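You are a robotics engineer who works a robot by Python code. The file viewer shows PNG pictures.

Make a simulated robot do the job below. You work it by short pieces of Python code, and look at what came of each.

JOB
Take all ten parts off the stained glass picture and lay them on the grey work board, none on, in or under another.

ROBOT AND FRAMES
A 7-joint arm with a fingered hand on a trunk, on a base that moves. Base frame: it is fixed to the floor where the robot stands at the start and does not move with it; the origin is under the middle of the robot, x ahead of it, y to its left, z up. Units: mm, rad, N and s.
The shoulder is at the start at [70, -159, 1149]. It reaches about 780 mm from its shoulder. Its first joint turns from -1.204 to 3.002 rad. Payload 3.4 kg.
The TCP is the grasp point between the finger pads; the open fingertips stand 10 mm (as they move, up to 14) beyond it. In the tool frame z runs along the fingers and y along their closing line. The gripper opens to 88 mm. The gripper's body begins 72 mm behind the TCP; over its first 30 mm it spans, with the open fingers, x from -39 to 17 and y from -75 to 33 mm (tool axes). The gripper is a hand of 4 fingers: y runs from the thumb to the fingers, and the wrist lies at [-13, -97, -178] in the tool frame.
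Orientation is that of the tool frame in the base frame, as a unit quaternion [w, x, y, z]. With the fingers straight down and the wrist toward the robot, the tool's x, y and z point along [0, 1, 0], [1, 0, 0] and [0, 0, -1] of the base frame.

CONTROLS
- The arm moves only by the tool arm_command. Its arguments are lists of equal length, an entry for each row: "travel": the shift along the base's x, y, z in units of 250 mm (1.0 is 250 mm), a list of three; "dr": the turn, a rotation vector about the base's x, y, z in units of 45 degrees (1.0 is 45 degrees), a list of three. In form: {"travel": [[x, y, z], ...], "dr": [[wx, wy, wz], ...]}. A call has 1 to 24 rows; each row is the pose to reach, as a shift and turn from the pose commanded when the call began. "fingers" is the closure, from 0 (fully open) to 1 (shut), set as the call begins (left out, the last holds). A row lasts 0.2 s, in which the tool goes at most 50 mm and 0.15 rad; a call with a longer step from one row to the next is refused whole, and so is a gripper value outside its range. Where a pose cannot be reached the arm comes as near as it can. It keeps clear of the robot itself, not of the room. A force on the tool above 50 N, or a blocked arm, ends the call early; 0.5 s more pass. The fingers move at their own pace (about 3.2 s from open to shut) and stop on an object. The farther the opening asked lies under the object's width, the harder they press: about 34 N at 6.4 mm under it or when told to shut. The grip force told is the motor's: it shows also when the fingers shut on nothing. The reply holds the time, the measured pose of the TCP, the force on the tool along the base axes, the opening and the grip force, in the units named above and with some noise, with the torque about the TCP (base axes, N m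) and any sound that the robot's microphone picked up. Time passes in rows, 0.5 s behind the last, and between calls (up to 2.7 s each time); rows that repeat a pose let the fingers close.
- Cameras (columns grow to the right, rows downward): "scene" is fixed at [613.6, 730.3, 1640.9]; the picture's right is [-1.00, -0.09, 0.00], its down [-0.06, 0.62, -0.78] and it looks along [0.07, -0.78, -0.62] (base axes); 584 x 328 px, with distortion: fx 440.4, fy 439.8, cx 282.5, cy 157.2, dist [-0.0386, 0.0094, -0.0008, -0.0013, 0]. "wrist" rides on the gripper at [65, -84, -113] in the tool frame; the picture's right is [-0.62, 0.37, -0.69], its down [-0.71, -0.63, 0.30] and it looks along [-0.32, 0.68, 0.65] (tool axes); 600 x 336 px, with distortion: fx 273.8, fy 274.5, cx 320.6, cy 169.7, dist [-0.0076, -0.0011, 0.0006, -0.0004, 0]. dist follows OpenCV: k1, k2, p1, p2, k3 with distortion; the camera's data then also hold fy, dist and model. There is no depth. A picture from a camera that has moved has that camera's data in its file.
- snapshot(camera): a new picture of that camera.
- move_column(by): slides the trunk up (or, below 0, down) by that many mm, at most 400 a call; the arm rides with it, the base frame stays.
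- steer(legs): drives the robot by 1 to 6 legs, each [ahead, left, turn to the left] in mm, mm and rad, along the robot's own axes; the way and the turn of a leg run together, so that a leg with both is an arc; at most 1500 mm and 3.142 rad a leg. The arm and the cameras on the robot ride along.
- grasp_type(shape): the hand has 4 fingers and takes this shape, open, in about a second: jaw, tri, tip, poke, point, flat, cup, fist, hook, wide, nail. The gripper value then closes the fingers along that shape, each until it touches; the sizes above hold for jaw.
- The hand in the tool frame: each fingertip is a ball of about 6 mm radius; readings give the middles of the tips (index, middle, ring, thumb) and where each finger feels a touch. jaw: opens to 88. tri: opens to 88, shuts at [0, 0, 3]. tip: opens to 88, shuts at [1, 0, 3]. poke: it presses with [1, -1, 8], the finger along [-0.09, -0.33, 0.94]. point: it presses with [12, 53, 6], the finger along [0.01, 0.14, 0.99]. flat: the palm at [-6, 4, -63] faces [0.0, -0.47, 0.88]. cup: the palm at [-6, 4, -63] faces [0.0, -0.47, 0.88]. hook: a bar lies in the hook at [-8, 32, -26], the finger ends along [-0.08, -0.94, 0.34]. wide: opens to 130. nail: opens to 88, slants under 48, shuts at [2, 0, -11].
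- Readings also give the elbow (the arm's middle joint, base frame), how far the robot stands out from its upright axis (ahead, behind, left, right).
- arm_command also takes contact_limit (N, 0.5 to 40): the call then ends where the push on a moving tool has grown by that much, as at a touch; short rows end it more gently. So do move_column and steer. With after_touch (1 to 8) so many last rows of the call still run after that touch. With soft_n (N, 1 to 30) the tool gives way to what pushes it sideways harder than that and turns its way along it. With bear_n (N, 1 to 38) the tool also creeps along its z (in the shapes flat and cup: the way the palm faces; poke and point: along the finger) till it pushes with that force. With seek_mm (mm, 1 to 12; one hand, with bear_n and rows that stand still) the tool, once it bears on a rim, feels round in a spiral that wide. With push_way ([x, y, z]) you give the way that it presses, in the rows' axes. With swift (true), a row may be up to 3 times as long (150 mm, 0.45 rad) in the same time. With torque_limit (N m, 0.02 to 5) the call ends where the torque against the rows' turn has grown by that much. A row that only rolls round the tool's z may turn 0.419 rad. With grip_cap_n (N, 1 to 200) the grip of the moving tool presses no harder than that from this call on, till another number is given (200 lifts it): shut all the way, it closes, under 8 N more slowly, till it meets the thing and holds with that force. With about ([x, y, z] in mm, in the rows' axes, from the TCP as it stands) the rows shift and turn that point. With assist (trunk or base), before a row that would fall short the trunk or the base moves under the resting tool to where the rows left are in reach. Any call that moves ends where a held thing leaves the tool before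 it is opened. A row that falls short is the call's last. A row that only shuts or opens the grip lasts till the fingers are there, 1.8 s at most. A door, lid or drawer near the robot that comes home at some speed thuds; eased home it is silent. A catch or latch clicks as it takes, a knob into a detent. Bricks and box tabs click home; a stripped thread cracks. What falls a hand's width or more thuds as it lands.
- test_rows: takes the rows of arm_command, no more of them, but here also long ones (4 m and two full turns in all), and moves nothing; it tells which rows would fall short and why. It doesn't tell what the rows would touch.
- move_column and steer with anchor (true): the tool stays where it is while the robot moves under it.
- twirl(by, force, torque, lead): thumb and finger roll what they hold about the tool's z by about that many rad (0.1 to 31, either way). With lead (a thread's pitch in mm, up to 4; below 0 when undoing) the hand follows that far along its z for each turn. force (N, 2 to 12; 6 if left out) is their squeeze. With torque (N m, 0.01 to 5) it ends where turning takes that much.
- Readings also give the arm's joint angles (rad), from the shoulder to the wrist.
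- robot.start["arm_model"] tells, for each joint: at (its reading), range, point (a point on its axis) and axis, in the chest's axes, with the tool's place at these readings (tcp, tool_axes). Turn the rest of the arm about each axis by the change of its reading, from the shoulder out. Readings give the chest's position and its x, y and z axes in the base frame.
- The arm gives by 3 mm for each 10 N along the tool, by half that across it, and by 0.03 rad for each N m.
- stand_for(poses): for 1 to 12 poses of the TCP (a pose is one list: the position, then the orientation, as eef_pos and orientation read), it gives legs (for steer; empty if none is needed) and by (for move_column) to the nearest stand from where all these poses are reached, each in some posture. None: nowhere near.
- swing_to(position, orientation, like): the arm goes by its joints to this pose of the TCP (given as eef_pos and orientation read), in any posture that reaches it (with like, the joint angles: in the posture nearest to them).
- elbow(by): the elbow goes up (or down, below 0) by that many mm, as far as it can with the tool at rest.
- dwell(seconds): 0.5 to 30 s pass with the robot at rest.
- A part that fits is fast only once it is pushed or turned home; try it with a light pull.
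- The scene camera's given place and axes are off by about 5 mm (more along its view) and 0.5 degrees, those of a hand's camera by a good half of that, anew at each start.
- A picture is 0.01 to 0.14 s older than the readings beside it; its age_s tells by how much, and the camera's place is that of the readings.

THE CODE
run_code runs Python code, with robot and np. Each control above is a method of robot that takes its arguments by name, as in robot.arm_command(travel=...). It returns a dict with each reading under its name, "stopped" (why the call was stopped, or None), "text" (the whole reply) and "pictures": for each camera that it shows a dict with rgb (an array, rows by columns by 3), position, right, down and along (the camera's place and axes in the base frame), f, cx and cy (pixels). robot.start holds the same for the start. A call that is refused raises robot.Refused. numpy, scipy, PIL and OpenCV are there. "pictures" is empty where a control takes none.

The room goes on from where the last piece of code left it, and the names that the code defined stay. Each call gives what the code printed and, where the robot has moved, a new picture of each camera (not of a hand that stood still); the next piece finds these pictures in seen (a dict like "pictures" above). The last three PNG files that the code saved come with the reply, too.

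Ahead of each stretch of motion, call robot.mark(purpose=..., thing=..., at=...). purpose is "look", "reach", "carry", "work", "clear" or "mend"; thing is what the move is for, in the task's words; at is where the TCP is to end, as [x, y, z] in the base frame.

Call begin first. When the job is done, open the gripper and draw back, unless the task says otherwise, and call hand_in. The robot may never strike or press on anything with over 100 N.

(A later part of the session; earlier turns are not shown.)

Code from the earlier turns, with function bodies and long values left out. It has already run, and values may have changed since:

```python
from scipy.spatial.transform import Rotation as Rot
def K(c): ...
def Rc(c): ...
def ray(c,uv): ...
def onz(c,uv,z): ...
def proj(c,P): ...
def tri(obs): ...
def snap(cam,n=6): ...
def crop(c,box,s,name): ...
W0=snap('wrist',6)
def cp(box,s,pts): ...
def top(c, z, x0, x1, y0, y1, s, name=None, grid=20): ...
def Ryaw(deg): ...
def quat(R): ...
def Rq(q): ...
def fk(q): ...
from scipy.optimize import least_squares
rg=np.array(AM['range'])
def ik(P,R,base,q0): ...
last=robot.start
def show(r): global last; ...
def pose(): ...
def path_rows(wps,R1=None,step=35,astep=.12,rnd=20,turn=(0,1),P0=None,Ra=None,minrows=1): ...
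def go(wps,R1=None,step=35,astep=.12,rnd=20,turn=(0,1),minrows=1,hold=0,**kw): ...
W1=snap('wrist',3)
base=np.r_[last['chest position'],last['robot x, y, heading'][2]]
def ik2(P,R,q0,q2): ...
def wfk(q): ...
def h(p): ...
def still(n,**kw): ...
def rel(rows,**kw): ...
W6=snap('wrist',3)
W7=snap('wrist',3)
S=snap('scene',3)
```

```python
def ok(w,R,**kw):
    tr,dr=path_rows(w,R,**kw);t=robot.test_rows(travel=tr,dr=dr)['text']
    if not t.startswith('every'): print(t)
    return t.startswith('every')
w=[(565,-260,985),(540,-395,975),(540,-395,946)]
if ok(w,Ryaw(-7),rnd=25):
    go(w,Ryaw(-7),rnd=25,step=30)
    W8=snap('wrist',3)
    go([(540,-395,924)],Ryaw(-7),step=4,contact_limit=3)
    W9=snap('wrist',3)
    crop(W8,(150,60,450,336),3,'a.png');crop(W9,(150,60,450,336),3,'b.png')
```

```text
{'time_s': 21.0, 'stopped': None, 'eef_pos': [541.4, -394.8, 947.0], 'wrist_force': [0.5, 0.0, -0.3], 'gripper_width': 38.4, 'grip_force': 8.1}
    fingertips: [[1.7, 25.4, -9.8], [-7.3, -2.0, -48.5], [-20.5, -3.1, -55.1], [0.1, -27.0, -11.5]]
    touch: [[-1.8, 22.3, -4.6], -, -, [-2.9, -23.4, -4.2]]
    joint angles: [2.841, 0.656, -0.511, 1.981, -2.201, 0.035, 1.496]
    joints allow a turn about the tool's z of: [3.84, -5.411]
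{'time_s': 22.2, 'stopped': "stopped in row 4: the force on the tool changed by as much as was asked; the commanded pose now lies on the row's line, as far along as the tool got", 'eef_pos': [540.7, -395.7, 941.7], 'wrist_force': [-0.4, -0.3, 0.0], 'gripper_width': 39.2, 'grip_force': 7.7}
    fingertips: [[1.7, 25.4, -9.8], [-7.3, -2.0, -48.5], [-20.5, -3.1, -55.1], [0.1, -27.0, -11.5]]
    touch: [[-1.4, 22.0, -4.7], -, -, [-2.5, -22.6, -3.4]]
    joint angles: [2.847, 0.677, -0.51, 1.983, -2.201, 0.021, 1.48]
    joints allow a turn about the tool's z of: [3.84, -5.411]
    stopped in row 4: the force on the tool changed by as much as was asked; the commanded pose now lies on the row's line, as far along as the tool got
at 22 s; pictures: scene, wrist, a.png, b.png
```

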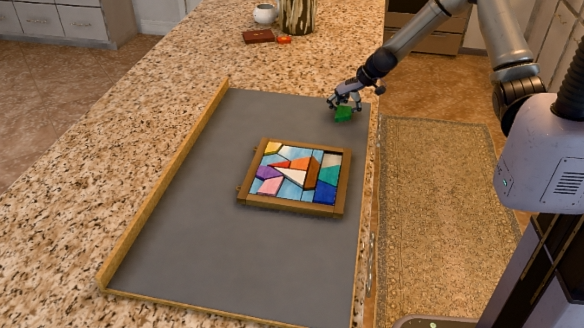

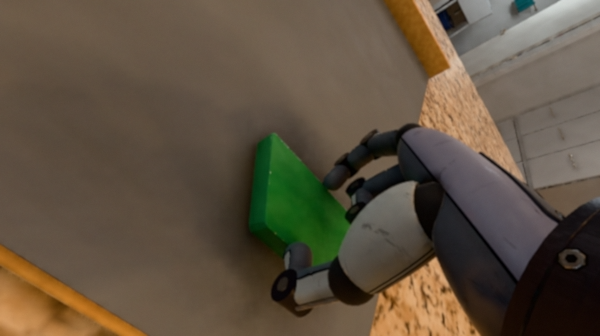

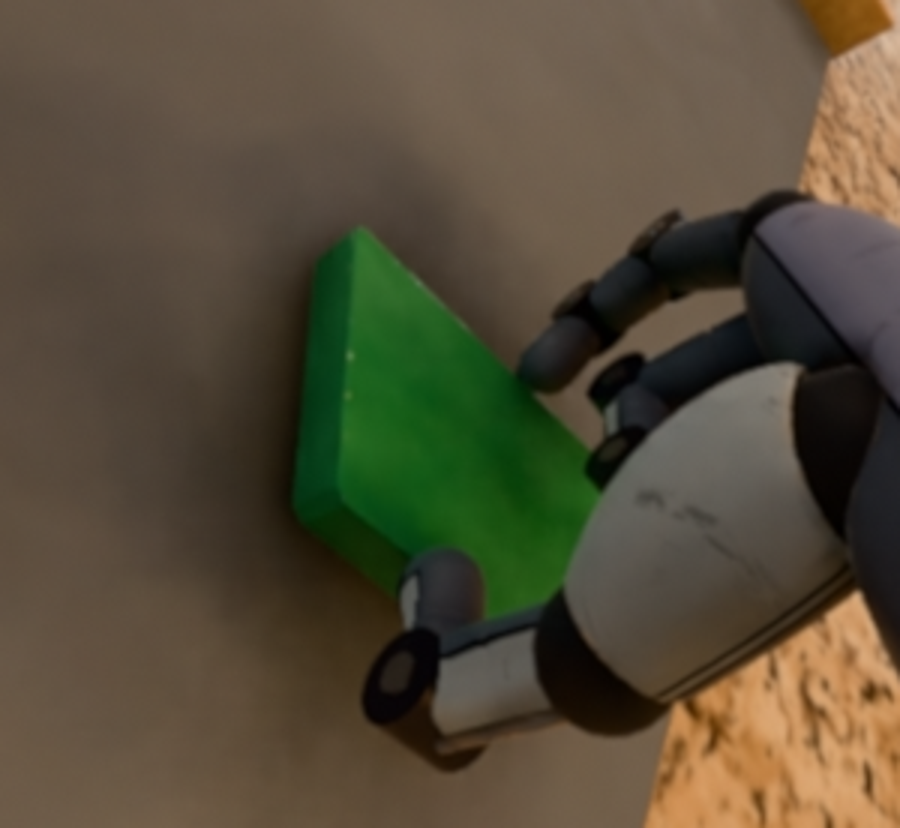

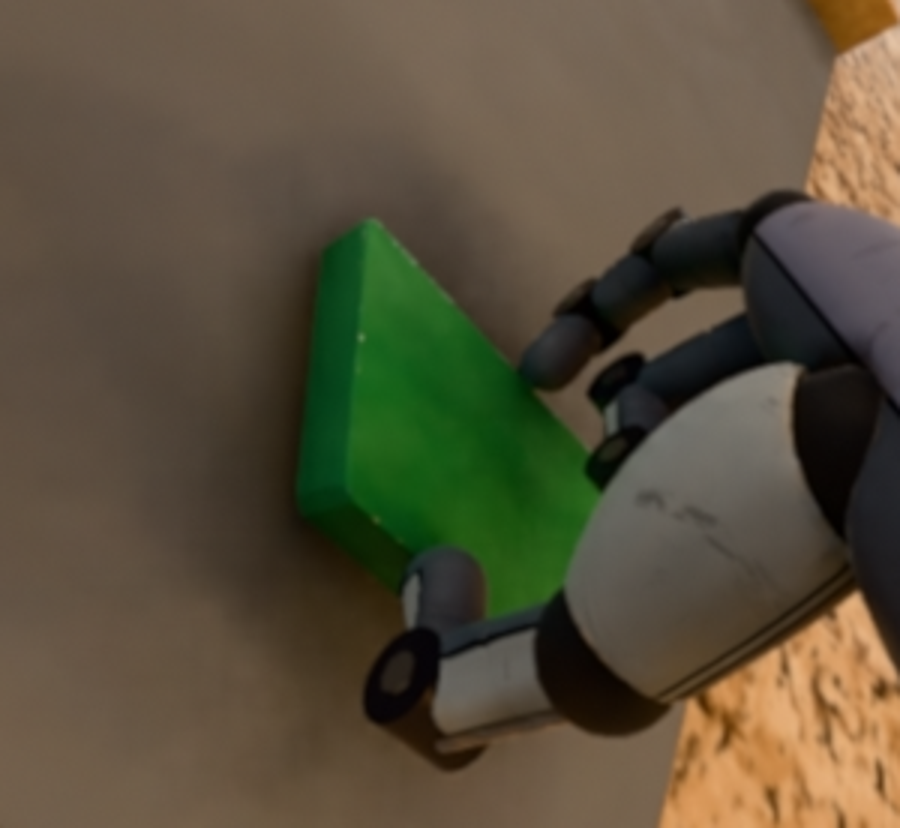

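```python
c3=lambda p:cp((150,60),3,p)
print(tri([(W0,cp((100,0),4,(1052,338))),(W9,c3((838,55))),(W1,(352.5,100))]))
print(tri([(W0,cp((100,0),4,(685,708))),(W1,(235,223))]))
S=snap('scene',6);crop(S,(310,70,390,140),12,'a.png')
top(W9,948,480,620,-460,-320,6,'b.png',10);top(W6,960,515,655,-225,-85,6,'c.png',10);
```

```text
(array([ 905.21549672, -521.48608459,  935.63330679]), [array([-0.22,  0.25]), array([ 0.53, -2.3 ]), array([-0.03,  1.15])])
(array([ 459.97012911, -472.87867607,  928.14301578]), [array([-0.3 , -0.23]), array([0.36, 0.26])])
at 22 s; pictures: a.png, b.png, c.png
```

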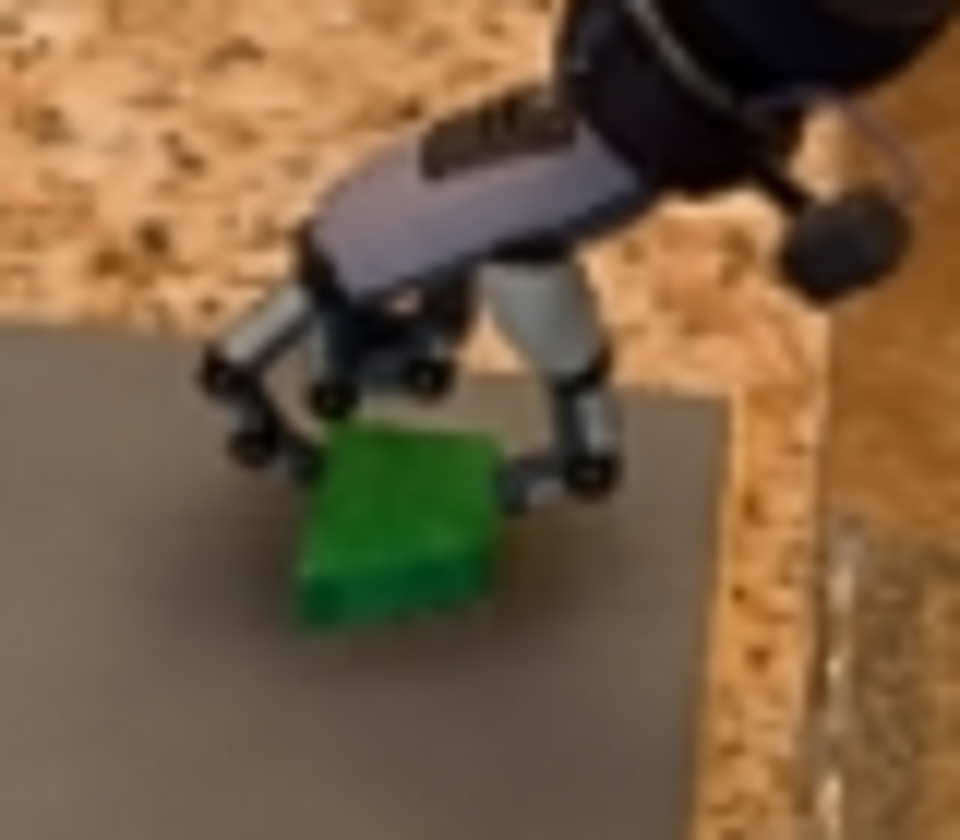

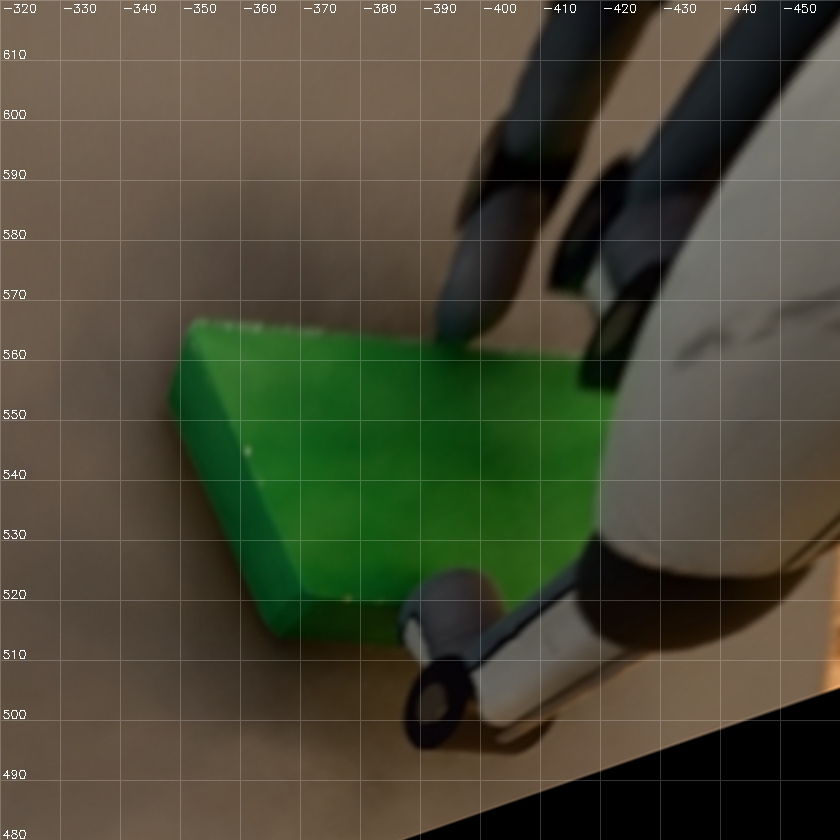

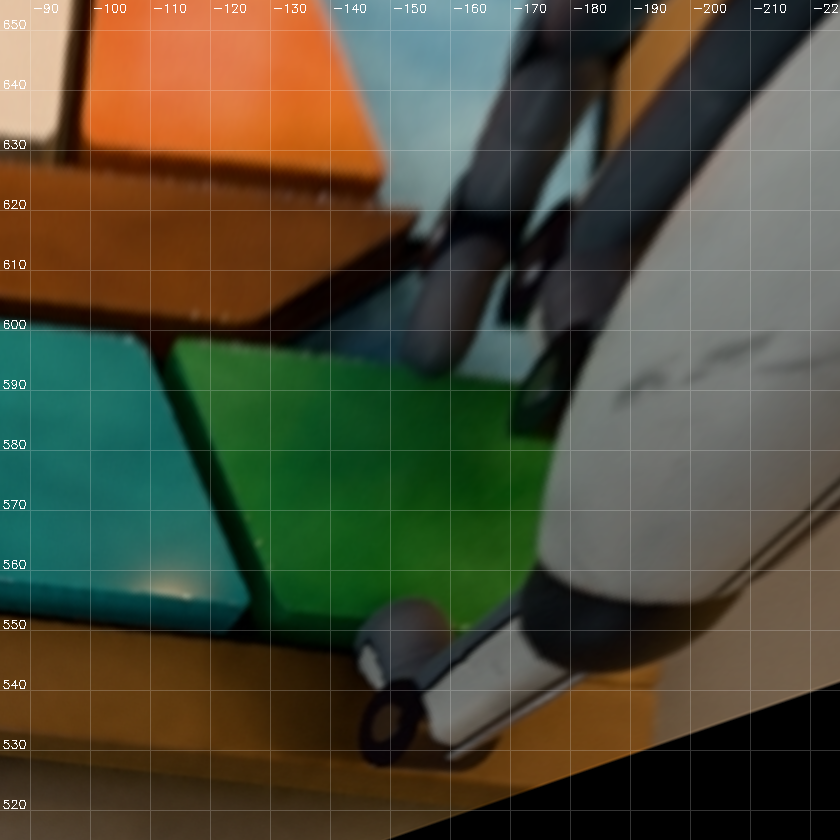

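```python
robot.mark(purpose='clear',thing='green part',at=[540,-395,975])
still(1,fingers=0.42)
robot.mark(purpose='reach',thing='yellow part',at=[727,-183,972])
w=[(540,-395,990),(727,-200,995),(727,-183,972)]
if ok(w,Ryaw(-13),rnd=30):
    go(w,Ryaw(-13),rnd=30,step=38)
    W10=snap('wrist',8)
    crop(W10,(0,0,600,336),2,'a.png');top(W10,960,660,800,-240,-100,6,'b.png',10)
print(np.array([robot.snapshot(camera='wrist')['pictures']['wrist']['position'] for i in range(5)]))
```

```text
{'time_s': 24.2, 'stopped': None, 'eef_pos': [541.2, -395.6, 942.2], 'wrist_force': [1.1, 0.1, 0.0], 'gripper_width': 50.5, 'grip_force': 0.1}
    mean force: [-0.03, 0.23, -0.02]
    fingertips: [[0.2, 32.1, -9.4], [-7.2, -2.8, -39.8], [-20.6, -5.6, -47.6], [0.0, -33.0, -9.3]]
    joint angles: [2.845, 0.675, -0.508, 1.981, -2.199, 0.023, 1.48]
    joints allow a turn about the tool's z of: [3.84, -5.411]
{'time_s': 27.2, 'stopped': None, 'eef_pos': [727.6, -182.4, 972.9], 'wrist_force': [-0.1, 0.2, 0.0], 'gripper_width': 50.5, 'grip_force': 0.0}
    fingertips: [[0.2, 32.1, -9.4], [-7.2, -2.8, -39.8], [-21.3, -6.0, -45.6], [0.0, -33.0, -9.3]]
    joint angles: [2.258, -0.342, -0.431, 1.489, -2.068, 0.372, 2.573]
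    joints allow a turn about the tool's z of: [0.0, -1.571]
[[ 660.7 -100.2 1085.6]
 [ 660.7 -100.2 1085.6]
 [ 660.7 -100.2 1085.6]
 [ 660.7 -100.2 1085.6]
 [ 660.7 -100.2 1085.6]]
at 27 s; pictures: scene, wrist, a.png, b.png
```

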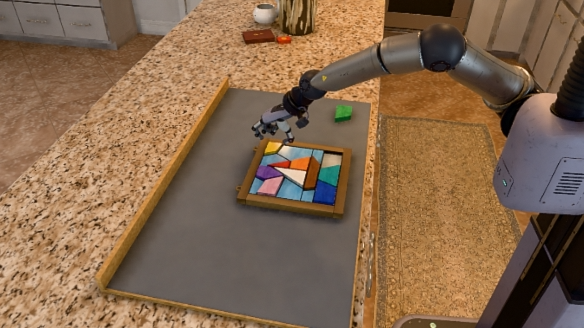

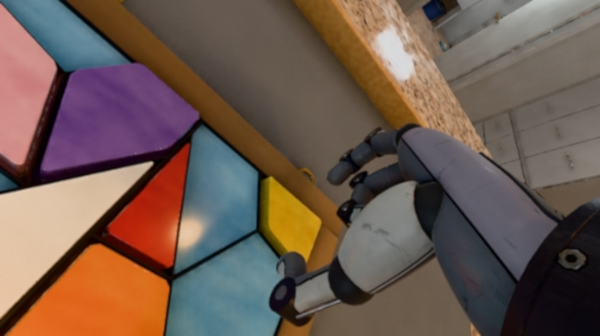

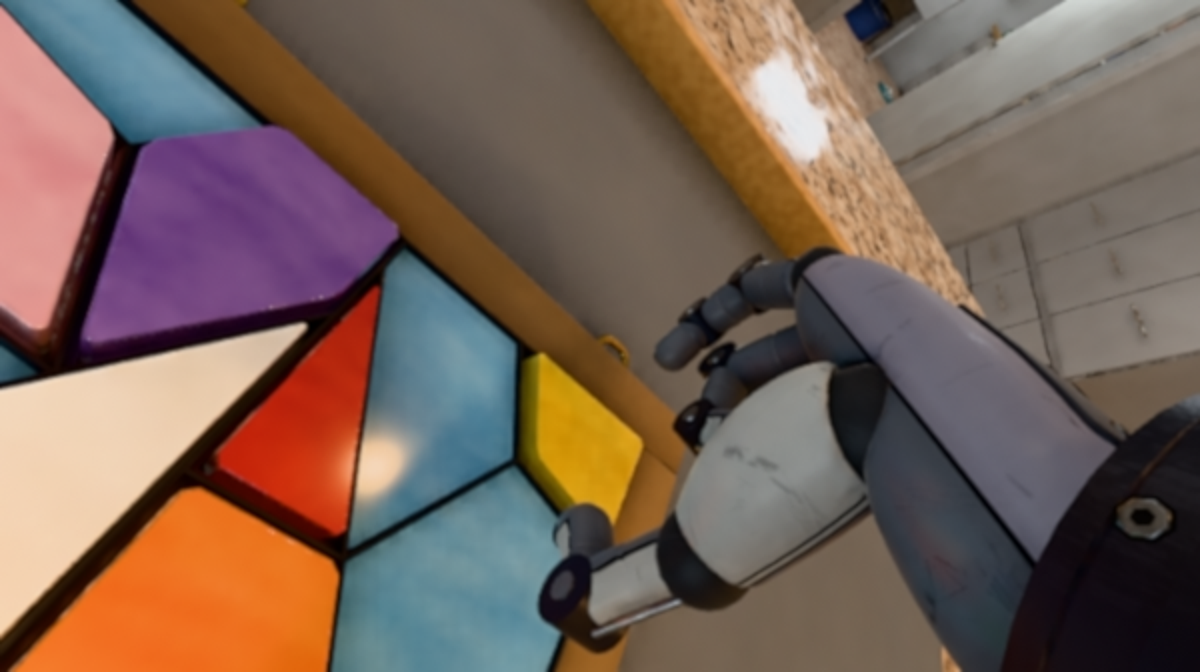

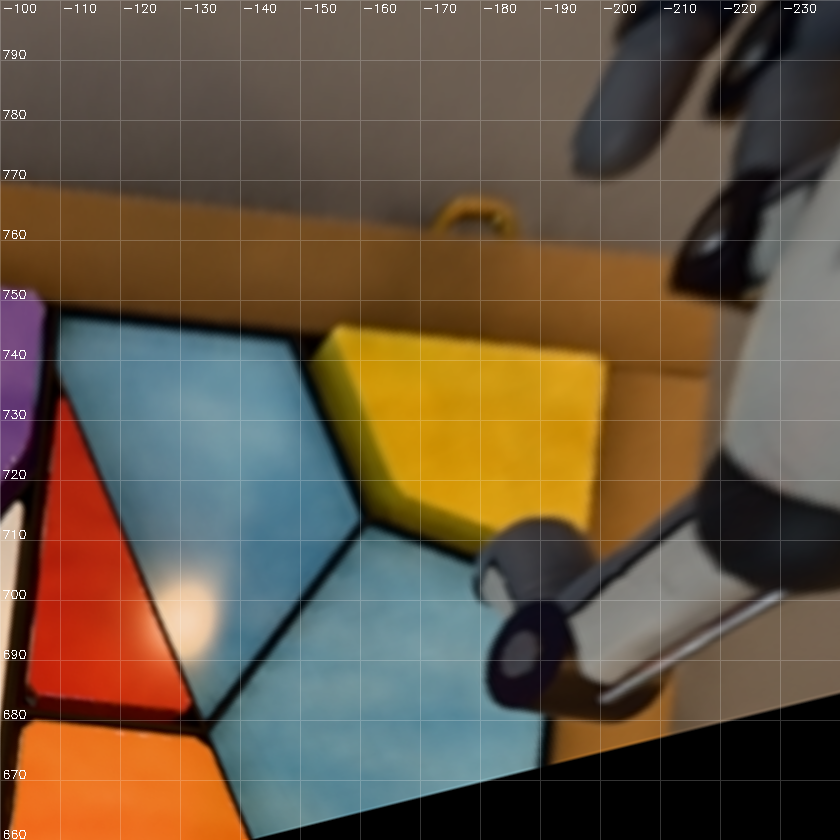

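```python
robot.mark(purpose='reach',thing='yellow part',at=[729,-182,947])
go([(729,-182,962),(729,-182,943)],Ryaw(-13),step=5,contact_limit=3.5,fingers=0.53)
W11=snap('wrist',3);crop(W11,(150,60,450,336),3,'a.png')
```

```text
{'time_s': 29.5, 'stopped': None, 'eef_pos': [728.6, -183.1, 944.2], 'wrist_force': [0.0, 0.0, 3.5], 'gripper_width': 41.3, 'grip_force': 0.1}
    fingertips: [[1.2, 25.7, -11.2], [-7.4, -3.3, -39.3], [-21.3, -6.0, -45.6], [-0.3, -27.7, -12.3]]
    touch: [[4.5, 23.7, -4.4], -, -, -]
    joint angles: [2.208, -0.312, -0.389, 1.487, -2.018, 0.279, 2.51]
    joints allow a turn about the tool's z of: [0.0, -1.571]
at 29 s; pictures: scene, wrist, a.png
```

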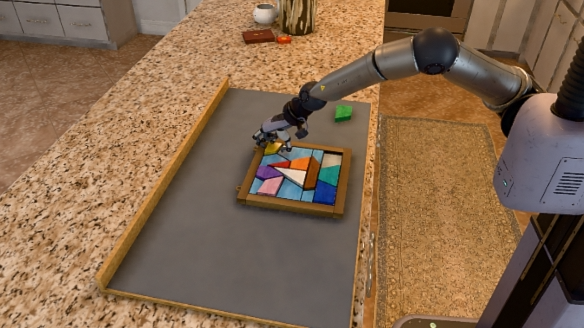

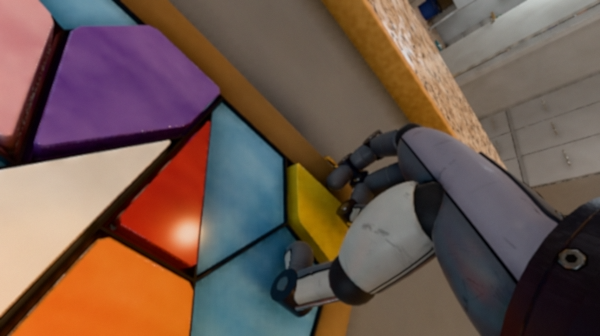

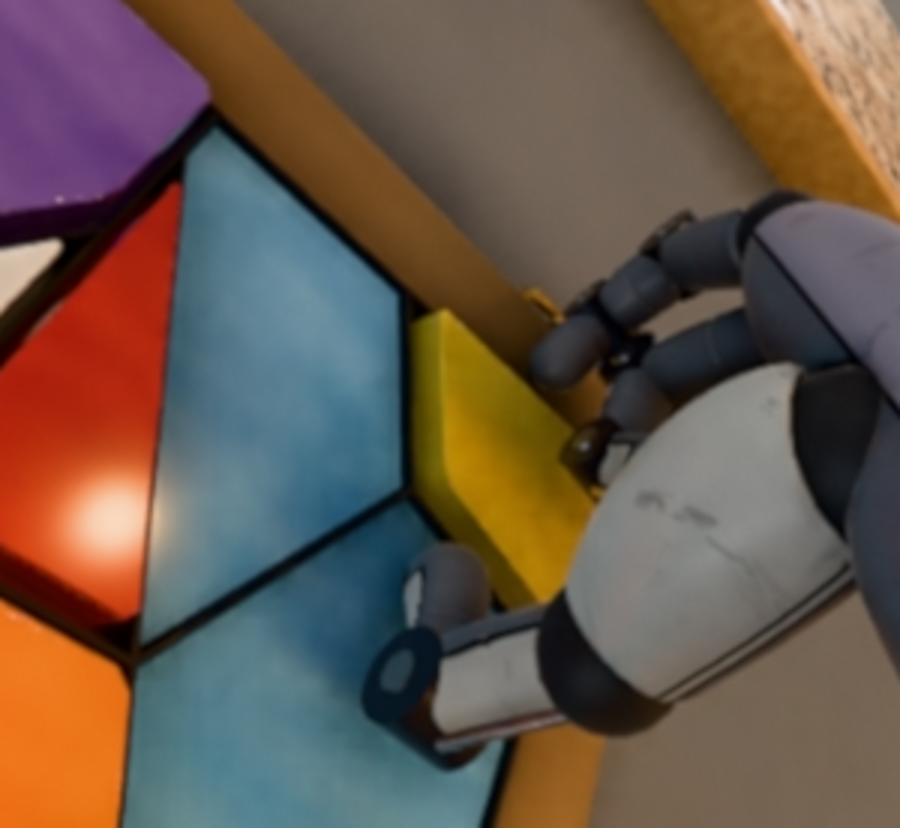

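```python
r=still(3,fingers=1,grip_cap_n=8,bear_n=3)
W12=snap('wrist',2);crop(W12,(150,60,450,336),3,'a.png')
if 20<r['gripper_width']<36:
    robot.mark(purpose='carry',thing='yellow part',at=[720,-420,936])
    rel([(0,0,z) for z in (4,10,18,26,35)])
    W13=snap('wrist',2);crop(W13,(150,60,450,336),3,'b.png')
    S=snap('scene',3);crop(S,(220,80,360,190),7,'c.png')
```

```text
{'time_s': 31.6, 'stopped': None, 'eef_pos': [728.8, -182.8, 946.2], 'wrist_force': [1.6, -0.7, 4.0], 'gripper_width': 26.7, 'grip_force': 8.3}
    mean force: [2.14, -0.16, 3.54]
    fingertips: [[1.7, 18.5, -11.1], [-6.9, -2.7, -48.2], [-21.6, -6.0, -53.7], [0.9, -19.7, -11.8]]
    touch: [[0.0, 16.4, -7.0], -, -, [-0.9, -14.9, -8.4]]
    joint angles: [2.206, -0.312, -0.391, 1.484, -2.019, 0.284, 2.513]
    joints allow a turn about the tool's z of: [0.0, -1.571]
{'time_s': 33.1, 'stopped': None, 'eef_pos': [727.9, -181.5, 978.8], 'wrist_force': [-0.1, -0.1, -0.1], 'gripper_width': 26.2, 'grip_force': 3.4}
    fingertips: [[1.4, 19.6, -11.0], [-6.3, -2.6, -46.7], [-21.2, -4.7, -54.0], [0.9, -19.7, -11.8]]
    touch: [[-0.9, 15.3, -7.9], -, -, [-0.8, -16.2, -5.8]]
    joint angles: [2.272, -0.335, -0.415, 1.485, -2.129, 0.358, 2.628]
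    joints allow a turn about the tool's z of: [0.0, -1.571]
at 33 s; pictures: scene, wrist, a.png, b.png, c.png
```

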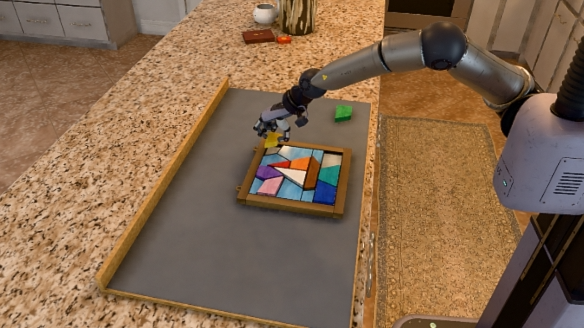

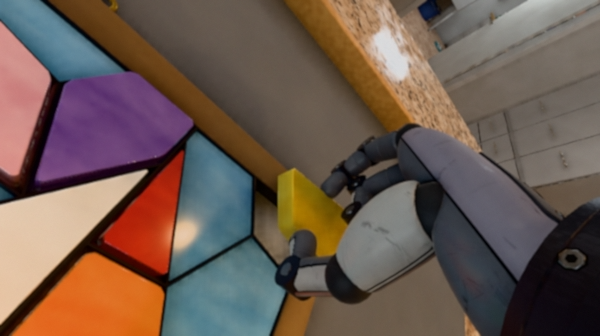

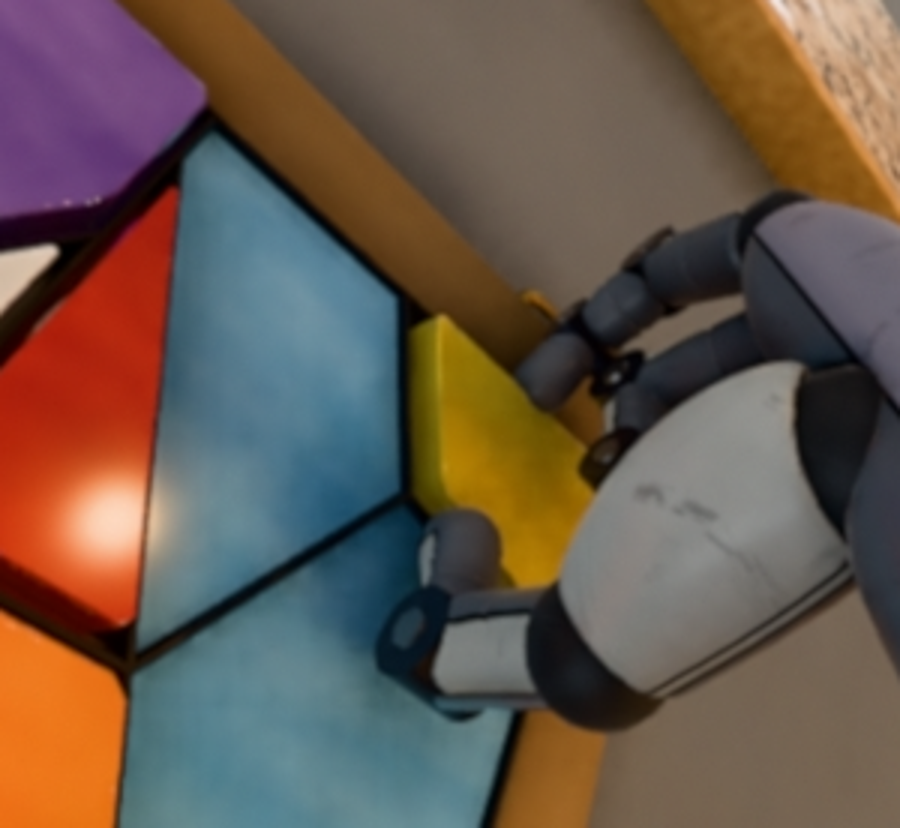

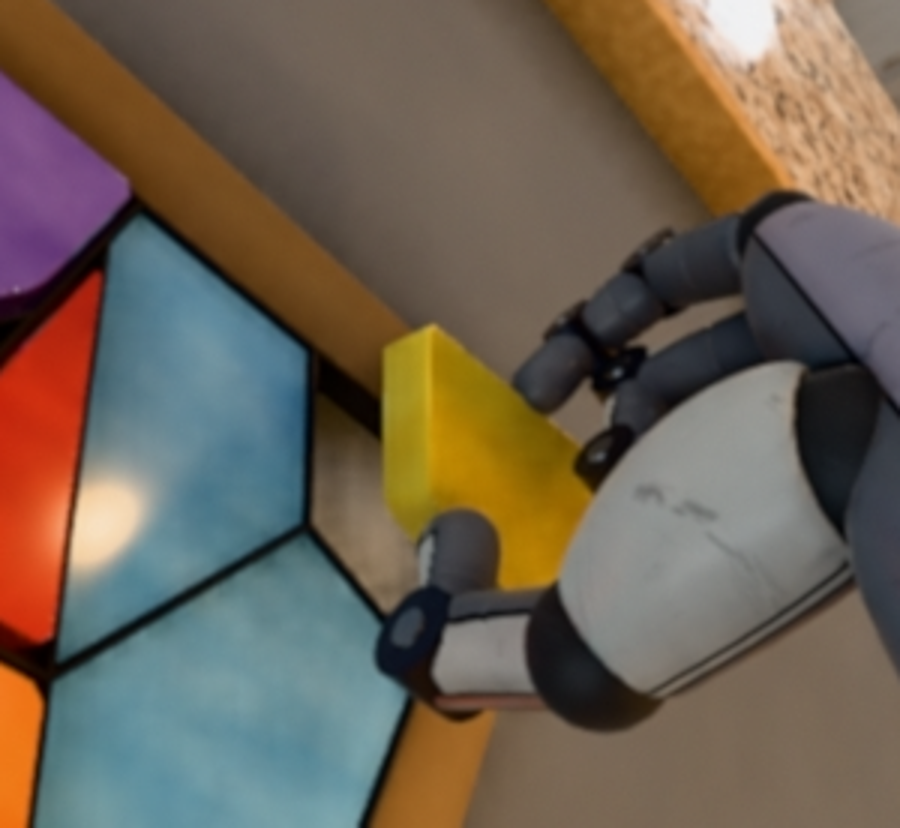

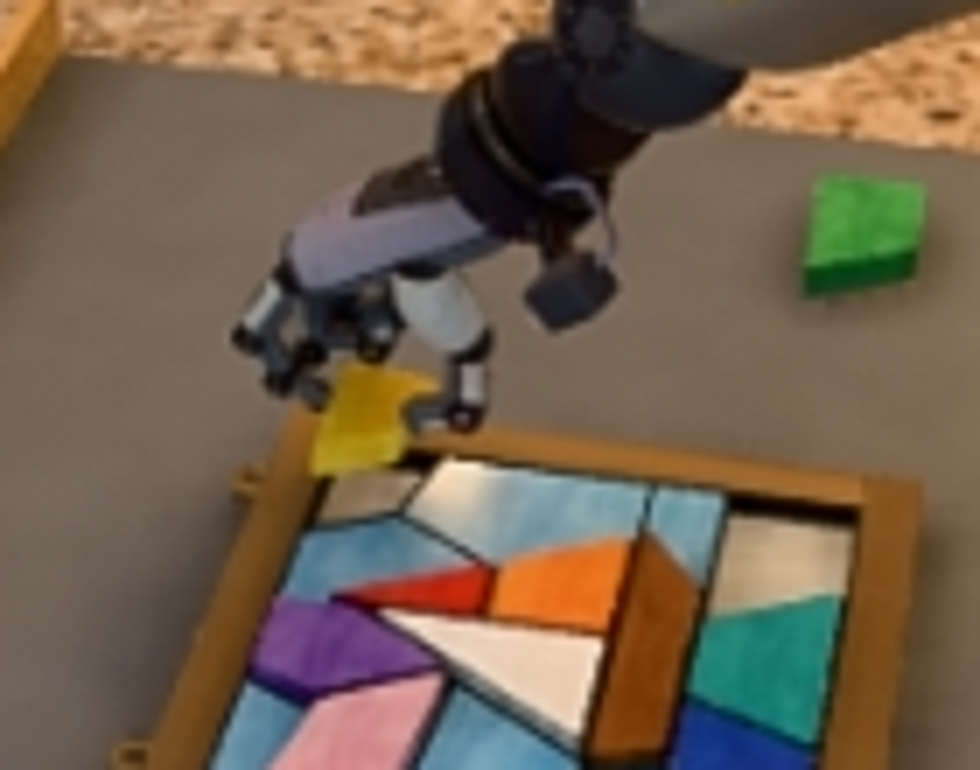

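```python
w=[(732,-315,982),(732,-315,946)]
if ok(w,Ryaw(-13),rnd=25):
    go(w,Ryaw(-13),rnd=25,step=28)
    r=go([(732,-315,926)],Ryaw(-13),step=4,contact_limit=2.5)
    W14=snap('wrist',3)
    crop(W14,(150,60,450,336),3,'a.png')
```

```text
{'time_s': 35.9, 'stopped': None, 'eef_pos': [730.5, -316.4, 944.7], 'wrist_force': [-0.1, -0.4, -0.5], 'gripper_width': 26.2, 'grip_force': 3.3}
    fingertips: [[1.4, 19.6, -11.0], [-6.3, -2.6, -46.7], [-21.2, -4.7, -54.0], [0.9, -19.7, -11.8]]
    touch: [[-1.0, 14.9, -7.1], -, -, [-1.2, -15.8, -5.8]]
    joint angles: [2.164, 0.059, -0.424, 1.332, -2.122, 0.347, 2.295]
    joints allow a turn about the tool's z of: [0.349, -1.222]
{'time_s': 37.5, 'stopped': "stopped in row 5: the force on the tool changed by as much as was asked; the commanded pose now lies on the row's line, as far along as the tool got", 'eef_pos': [732.8, -314.3, 940.3], 'wrist_force': [-1.2, -0.3, 0.1], 'gripper_width': 25.8, 'grip_force': 5.2}
    fingertips: [[2.1, 18.8, -9.7], [-7.0, -1.4, -47.7], [-20.6, -4.8, -53.7], [0.9, -20.5, -11.6]]
    touch: [[-0.2, 15.2, -6.6], -, -, [-0.9, -14.4, -6.7]]
    joint angles: [2.145, 0.052, -0.428, 1.319, -2.108, 0.344, 2.297]
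    joints allow a turn about the tool's z of: [0.349, -1.222]
    stopped in row 5: the force on the tool changed by as much as was asked; the commanded pose now lies on the row's line, as far along as the tool got
at 37 s; pictures: scene, wrist, a.png
```

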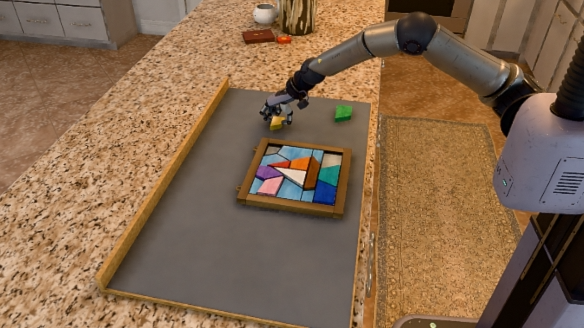

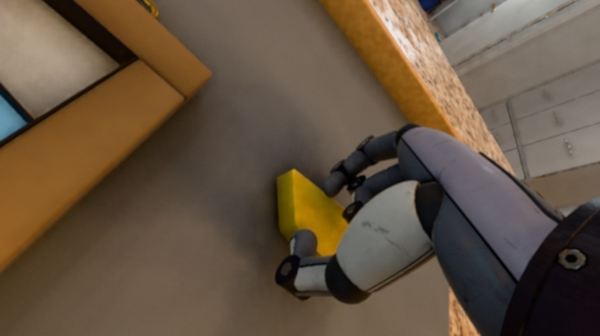

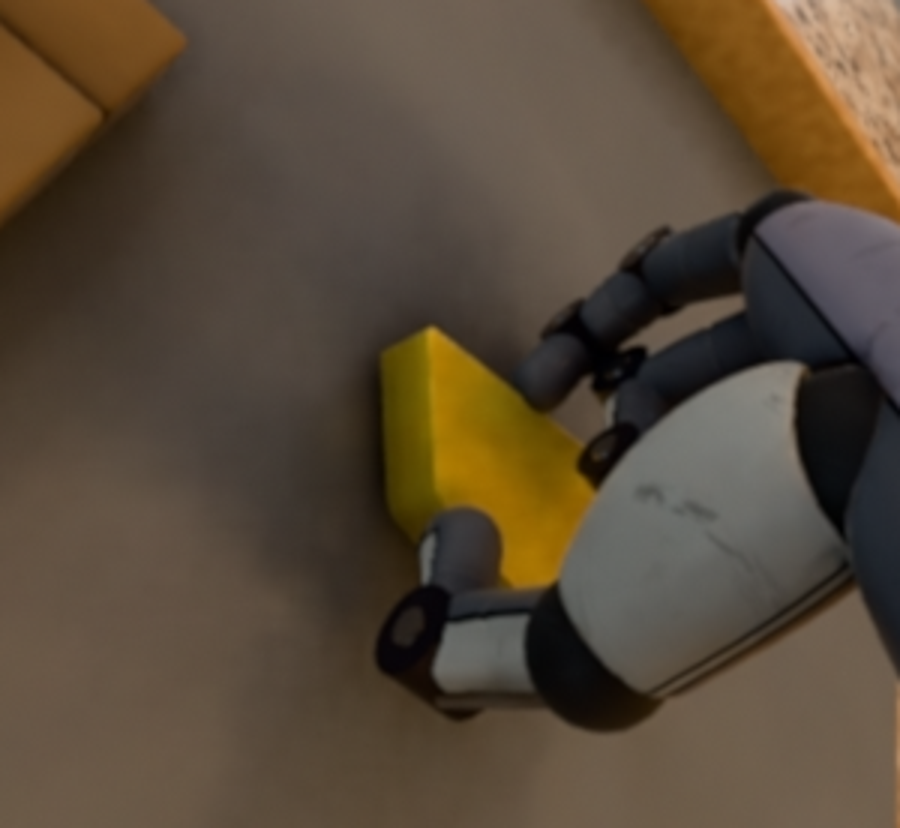

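```python
for w,a in (([(732,-315,990),(716,-41,995),(716,-41,972),(716,-41,945),(716,-41,985),(740,110,985),(740,110,940)],-15),([(732,-315,990),(590,-30,995),(590,-30,945),(590,-30,985),(600,200,985),(600,200,940)],-7)):
    print(ok(w[:3],Ryaw(a),rnd=25),ok(w,Ryaw(a),rnd=25))
```

```text
would fall short: row 8, 9, 10, 11, 12, 13 (row 8: the arm would meet the robot's body; short by 11.0 mm and 0.0 rad; another posture of the arm reaches the last pose; with assist the robot looks for a place from which the rows are in reach)
fingertips at the last pose, as now bent (base frame): [[735.0, -45.0, 982.0], [712.0, -48.0, 1019.0], [706.0, -61.0, 1026.0], [697.0, -36.0, 984.0]]
would fall short: row 9, 10, 11, 12, 13, 14, 15, 16, 17, 18, 19, 20, 21 (row 9: the arm would meet the robot's body; short by 33.0 mm and 0.0 rad; another posture of the arm reaches the last pose; with assist the robot looks for a place from which the rows are in reach)
fingertips at the last pose, as now bent (base frame): [[759.0, 106.0, 950.0], [736.0, 103.0, 987.0], [730.0, 90.0, 994.0], [721.0, 115.0, 952.0]]
False False
would fall short: row 10, 11, 12, 13, 14, 15 (row 10: the arm would meet the robot's body; short by 11.0 mm and 0.0 rad; another posture of the arm reaches the last pose; with assist the robot looks for a place from which the rows are in reach)
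fingertips at the last pose, as now bent (base frame): [[609.0, -32.0, 955.0], [587.0, -38.0, 992.0], [582.0, -51.0, 999.0], [570.0, -28.0, 957.0]]
would fall short: row 11, 12, 13, 14, 15, 16, 17, 18, 19, 20, 21, 22, 23, 24 (row 11: the arm would meet the robot's body; short by 36.0 mm and 0.0 rad; the last pose is in reach with the trunk moved by -100.0 mm; with assist the robot looks for a place from which the rows are in reach)
fingertips at the last pose, as now bent (base frame): [[619.0, 198.0, 950.0], [597.0, 192.0, 987.0], [592.0, 179.0, 994.0], [580.0, 202.0, 952.0]]
False False
at 37 s; pictures: scene, wrist
```

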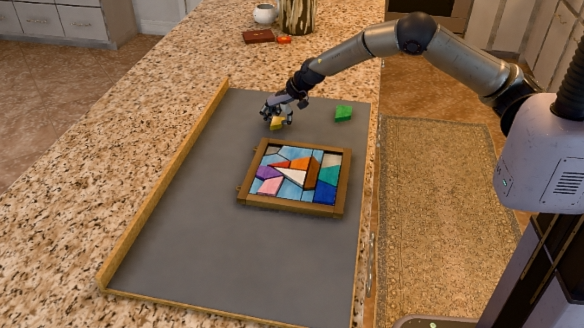

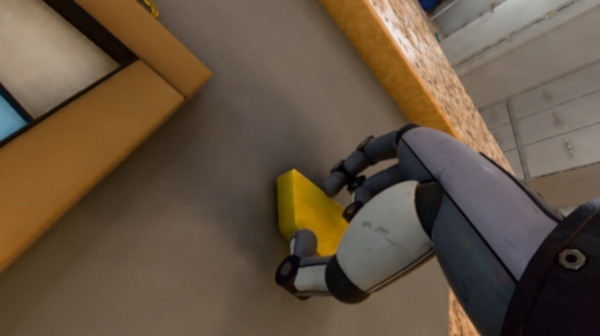

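```python
def ikn(P,R,q0):
    Rb=Rot.from_euler('z',base[3]).as_matrix();Pl=Rb.T@(np.array(P)-np.array(base[:3]));Rl=Rb.T@R
    def f(q):
        p,r,_=fk(q);return np.r_[p-Pl,200*Rot.from_matrix(r@Rl.T).as_rotvec(),0.3*(q-q0)]
    s=least_squares(f,np.clip(q0,rg[:,0]+.01,rg[:,1]-.01),bounds=(rg[:,0],rg[:,1]))
    return s.x,np.linalg.norm(s.fun[:6])
A=(728,-285,1005);T=(716,-41,1000)
qa,e=ikn(A,Ryaw(-14),np.array(last['joint angles']))
qb,e2=ikn(T,Ryaw(-15),np.array([2.3,.15,.5,1.44,-1.8,-.66,1.9]));print(qa.round(2),e,qb.round(2),e2)
pp=np.array([wfk(qa+(qb-qa)*t)[0] for t in np.linspace(0,1,8)]);print(pp.round())
if pp[:,2].min()>980 and e2<1:
    robot.mark(purpose='clear',thing='yellow part',at=list(A))
    still(1,fingers=0.48)
    go([(732,-314,975),A],Ryaw(-14))
    robot.mark(purpose='reach',thing='pink part',at=list(T))
    show(robot.swing_to(position=list(T),orientation=quat(Ryaw(-15)),like=qb.tolist()))
    W15=snap('wrist',6)
    crop(W15,(0,0,600,336),2,'a.png');top(W15,959,630,780,-150,20,6,'b.png',10)
```

```text
[ 2.27 -0.11 -0.52  1.39 -2.15  0.46  2.46] 0.00032653980610690425 [ 2.21  0.18  0.67  1.44 -1.47 -0.84  1.44] 0.0008176018867297497
[[ 728. -285. 1005.]
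 [ 753. -245.  988.]
 [ 769. -206.  978.]
 [ 777. -170.  974.]
 [ 775. -136.  974.]
 [ 764. -103.  977.]
 [ 744.  -72.  986.]
 [ 716.  -41. 1000.]]
at 37 s; pictures: none, as the robot has not moved
```

```python
A=(725,-270,1020);T=(716,-41,1005)
qa,e=ikn(A,Ryaw(-14),np.array(last['joint angles']))
qb,e2=ik2(T,Ryaw(-15),qb,0.1)[:2];print(qa.round(2),e,qb.round(2),e2)
pp=np.array([wfk(qa+(qb-qa)*t)[0] for t in np.linspace(0,1,8)]);print(pp.round())
if pp[:,2].min()>980 and e2<1:
    robot.mark(purpose='clear',thing='yellow part',at=list(A))
    still(1,fingers=0.48)
    go([(732,-314,975),A],Ryaw(-14))
    robot.mark(purpose='reach',thing='pink part',at=list(T))
    show(robot.swing_to(position=list(T),orientation=quat(Ryaw(-15)),like=qb.tolist()))
    W15=snap('wrist',6)
    crop(W15,(0,0,600,336),2,'a.png');top(W15,959,630,780,-150,20,6,'b.png',10)
```

```text
[ 2.3  -0.16 -0.53  1.42 -2.16  0.48  2.5 ] 0.00037581544394705755 [ 2.28  0.1   0.56  1.43 -1.33 -0.75  1.4 ] 3.063548190372443e-05
[[ 725. -270. 1020.]
 [ 752. -232. 1008.]
 [ 770. -197. 1001.]
 [ 778. -164.  998.]
 [ 777. -133.  996.]
 [ 767. -103.  996.]
 [ 746.  -73.  998.]
 [ 716.  -41. 1005.]]
{'time_s': 38.9, 'stopped': None, 'eef_pos': [732.7, -314.4, 940.1], 'wrist_force': [-0.9, -0.5, -0.2], 'gripper_width': 45.4, 'grip_force': 0.1}
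    mean force: [0.05, 0.04, -0.33]
    fingertips: [[0.6, 28.8, -10.8], [-7.2, -3.7, -40.6], [-21.1, -5.6, -46.7], [0.2, -28.7, -11.4]]
    joint angles: [2.145, 0.052, -0.428, 1.319, -2.108, 0.342, 2.295]
    joints allow a turn about the tool's z of: [0.349, -1.222]
{'time_s': 40.3, 'stopped': None, 'eef_pos': [726.3, -271.3, 1018.5], 'wrist_force': [-1.0, 0.7, 0.1], 'gripper_width': 45.4, 'grip_force': 0.0}
    fingertips: [[0.6, 28.8, -10.8], [-7.2, -3.7, -40.6], [-21.1, -5.6, -46.7], [0.2, -28.7, -11.4]]
    joint angles: [2.302, -0.169, -0.536, 1.422, -2.161, 0.49, 2.512]
    joints allow a turn about the tool's z of: [0.175, -1.396]
{'time_s': 43.1, 'stopped': None, 'eef_pos': [714.5, -40.4, 1004.8], 'wrist_force': [0.9, 0.2, -0.4], 'gripper_width': 45.5, 'grip_force': 0.0}
    fingertips: [[0.6, 28.8, -10.8], [-7.2, -3.7, -40.6], [-21.1, -5.6, -46.7], [0.2, -28.7, -11.4]]
    joint angles: [2.306, 0.063, 0.506, 1.44, -1.262, -0.7, 1.381]
at 43 s; pictures: scene, wrist, a.png, b.png
```

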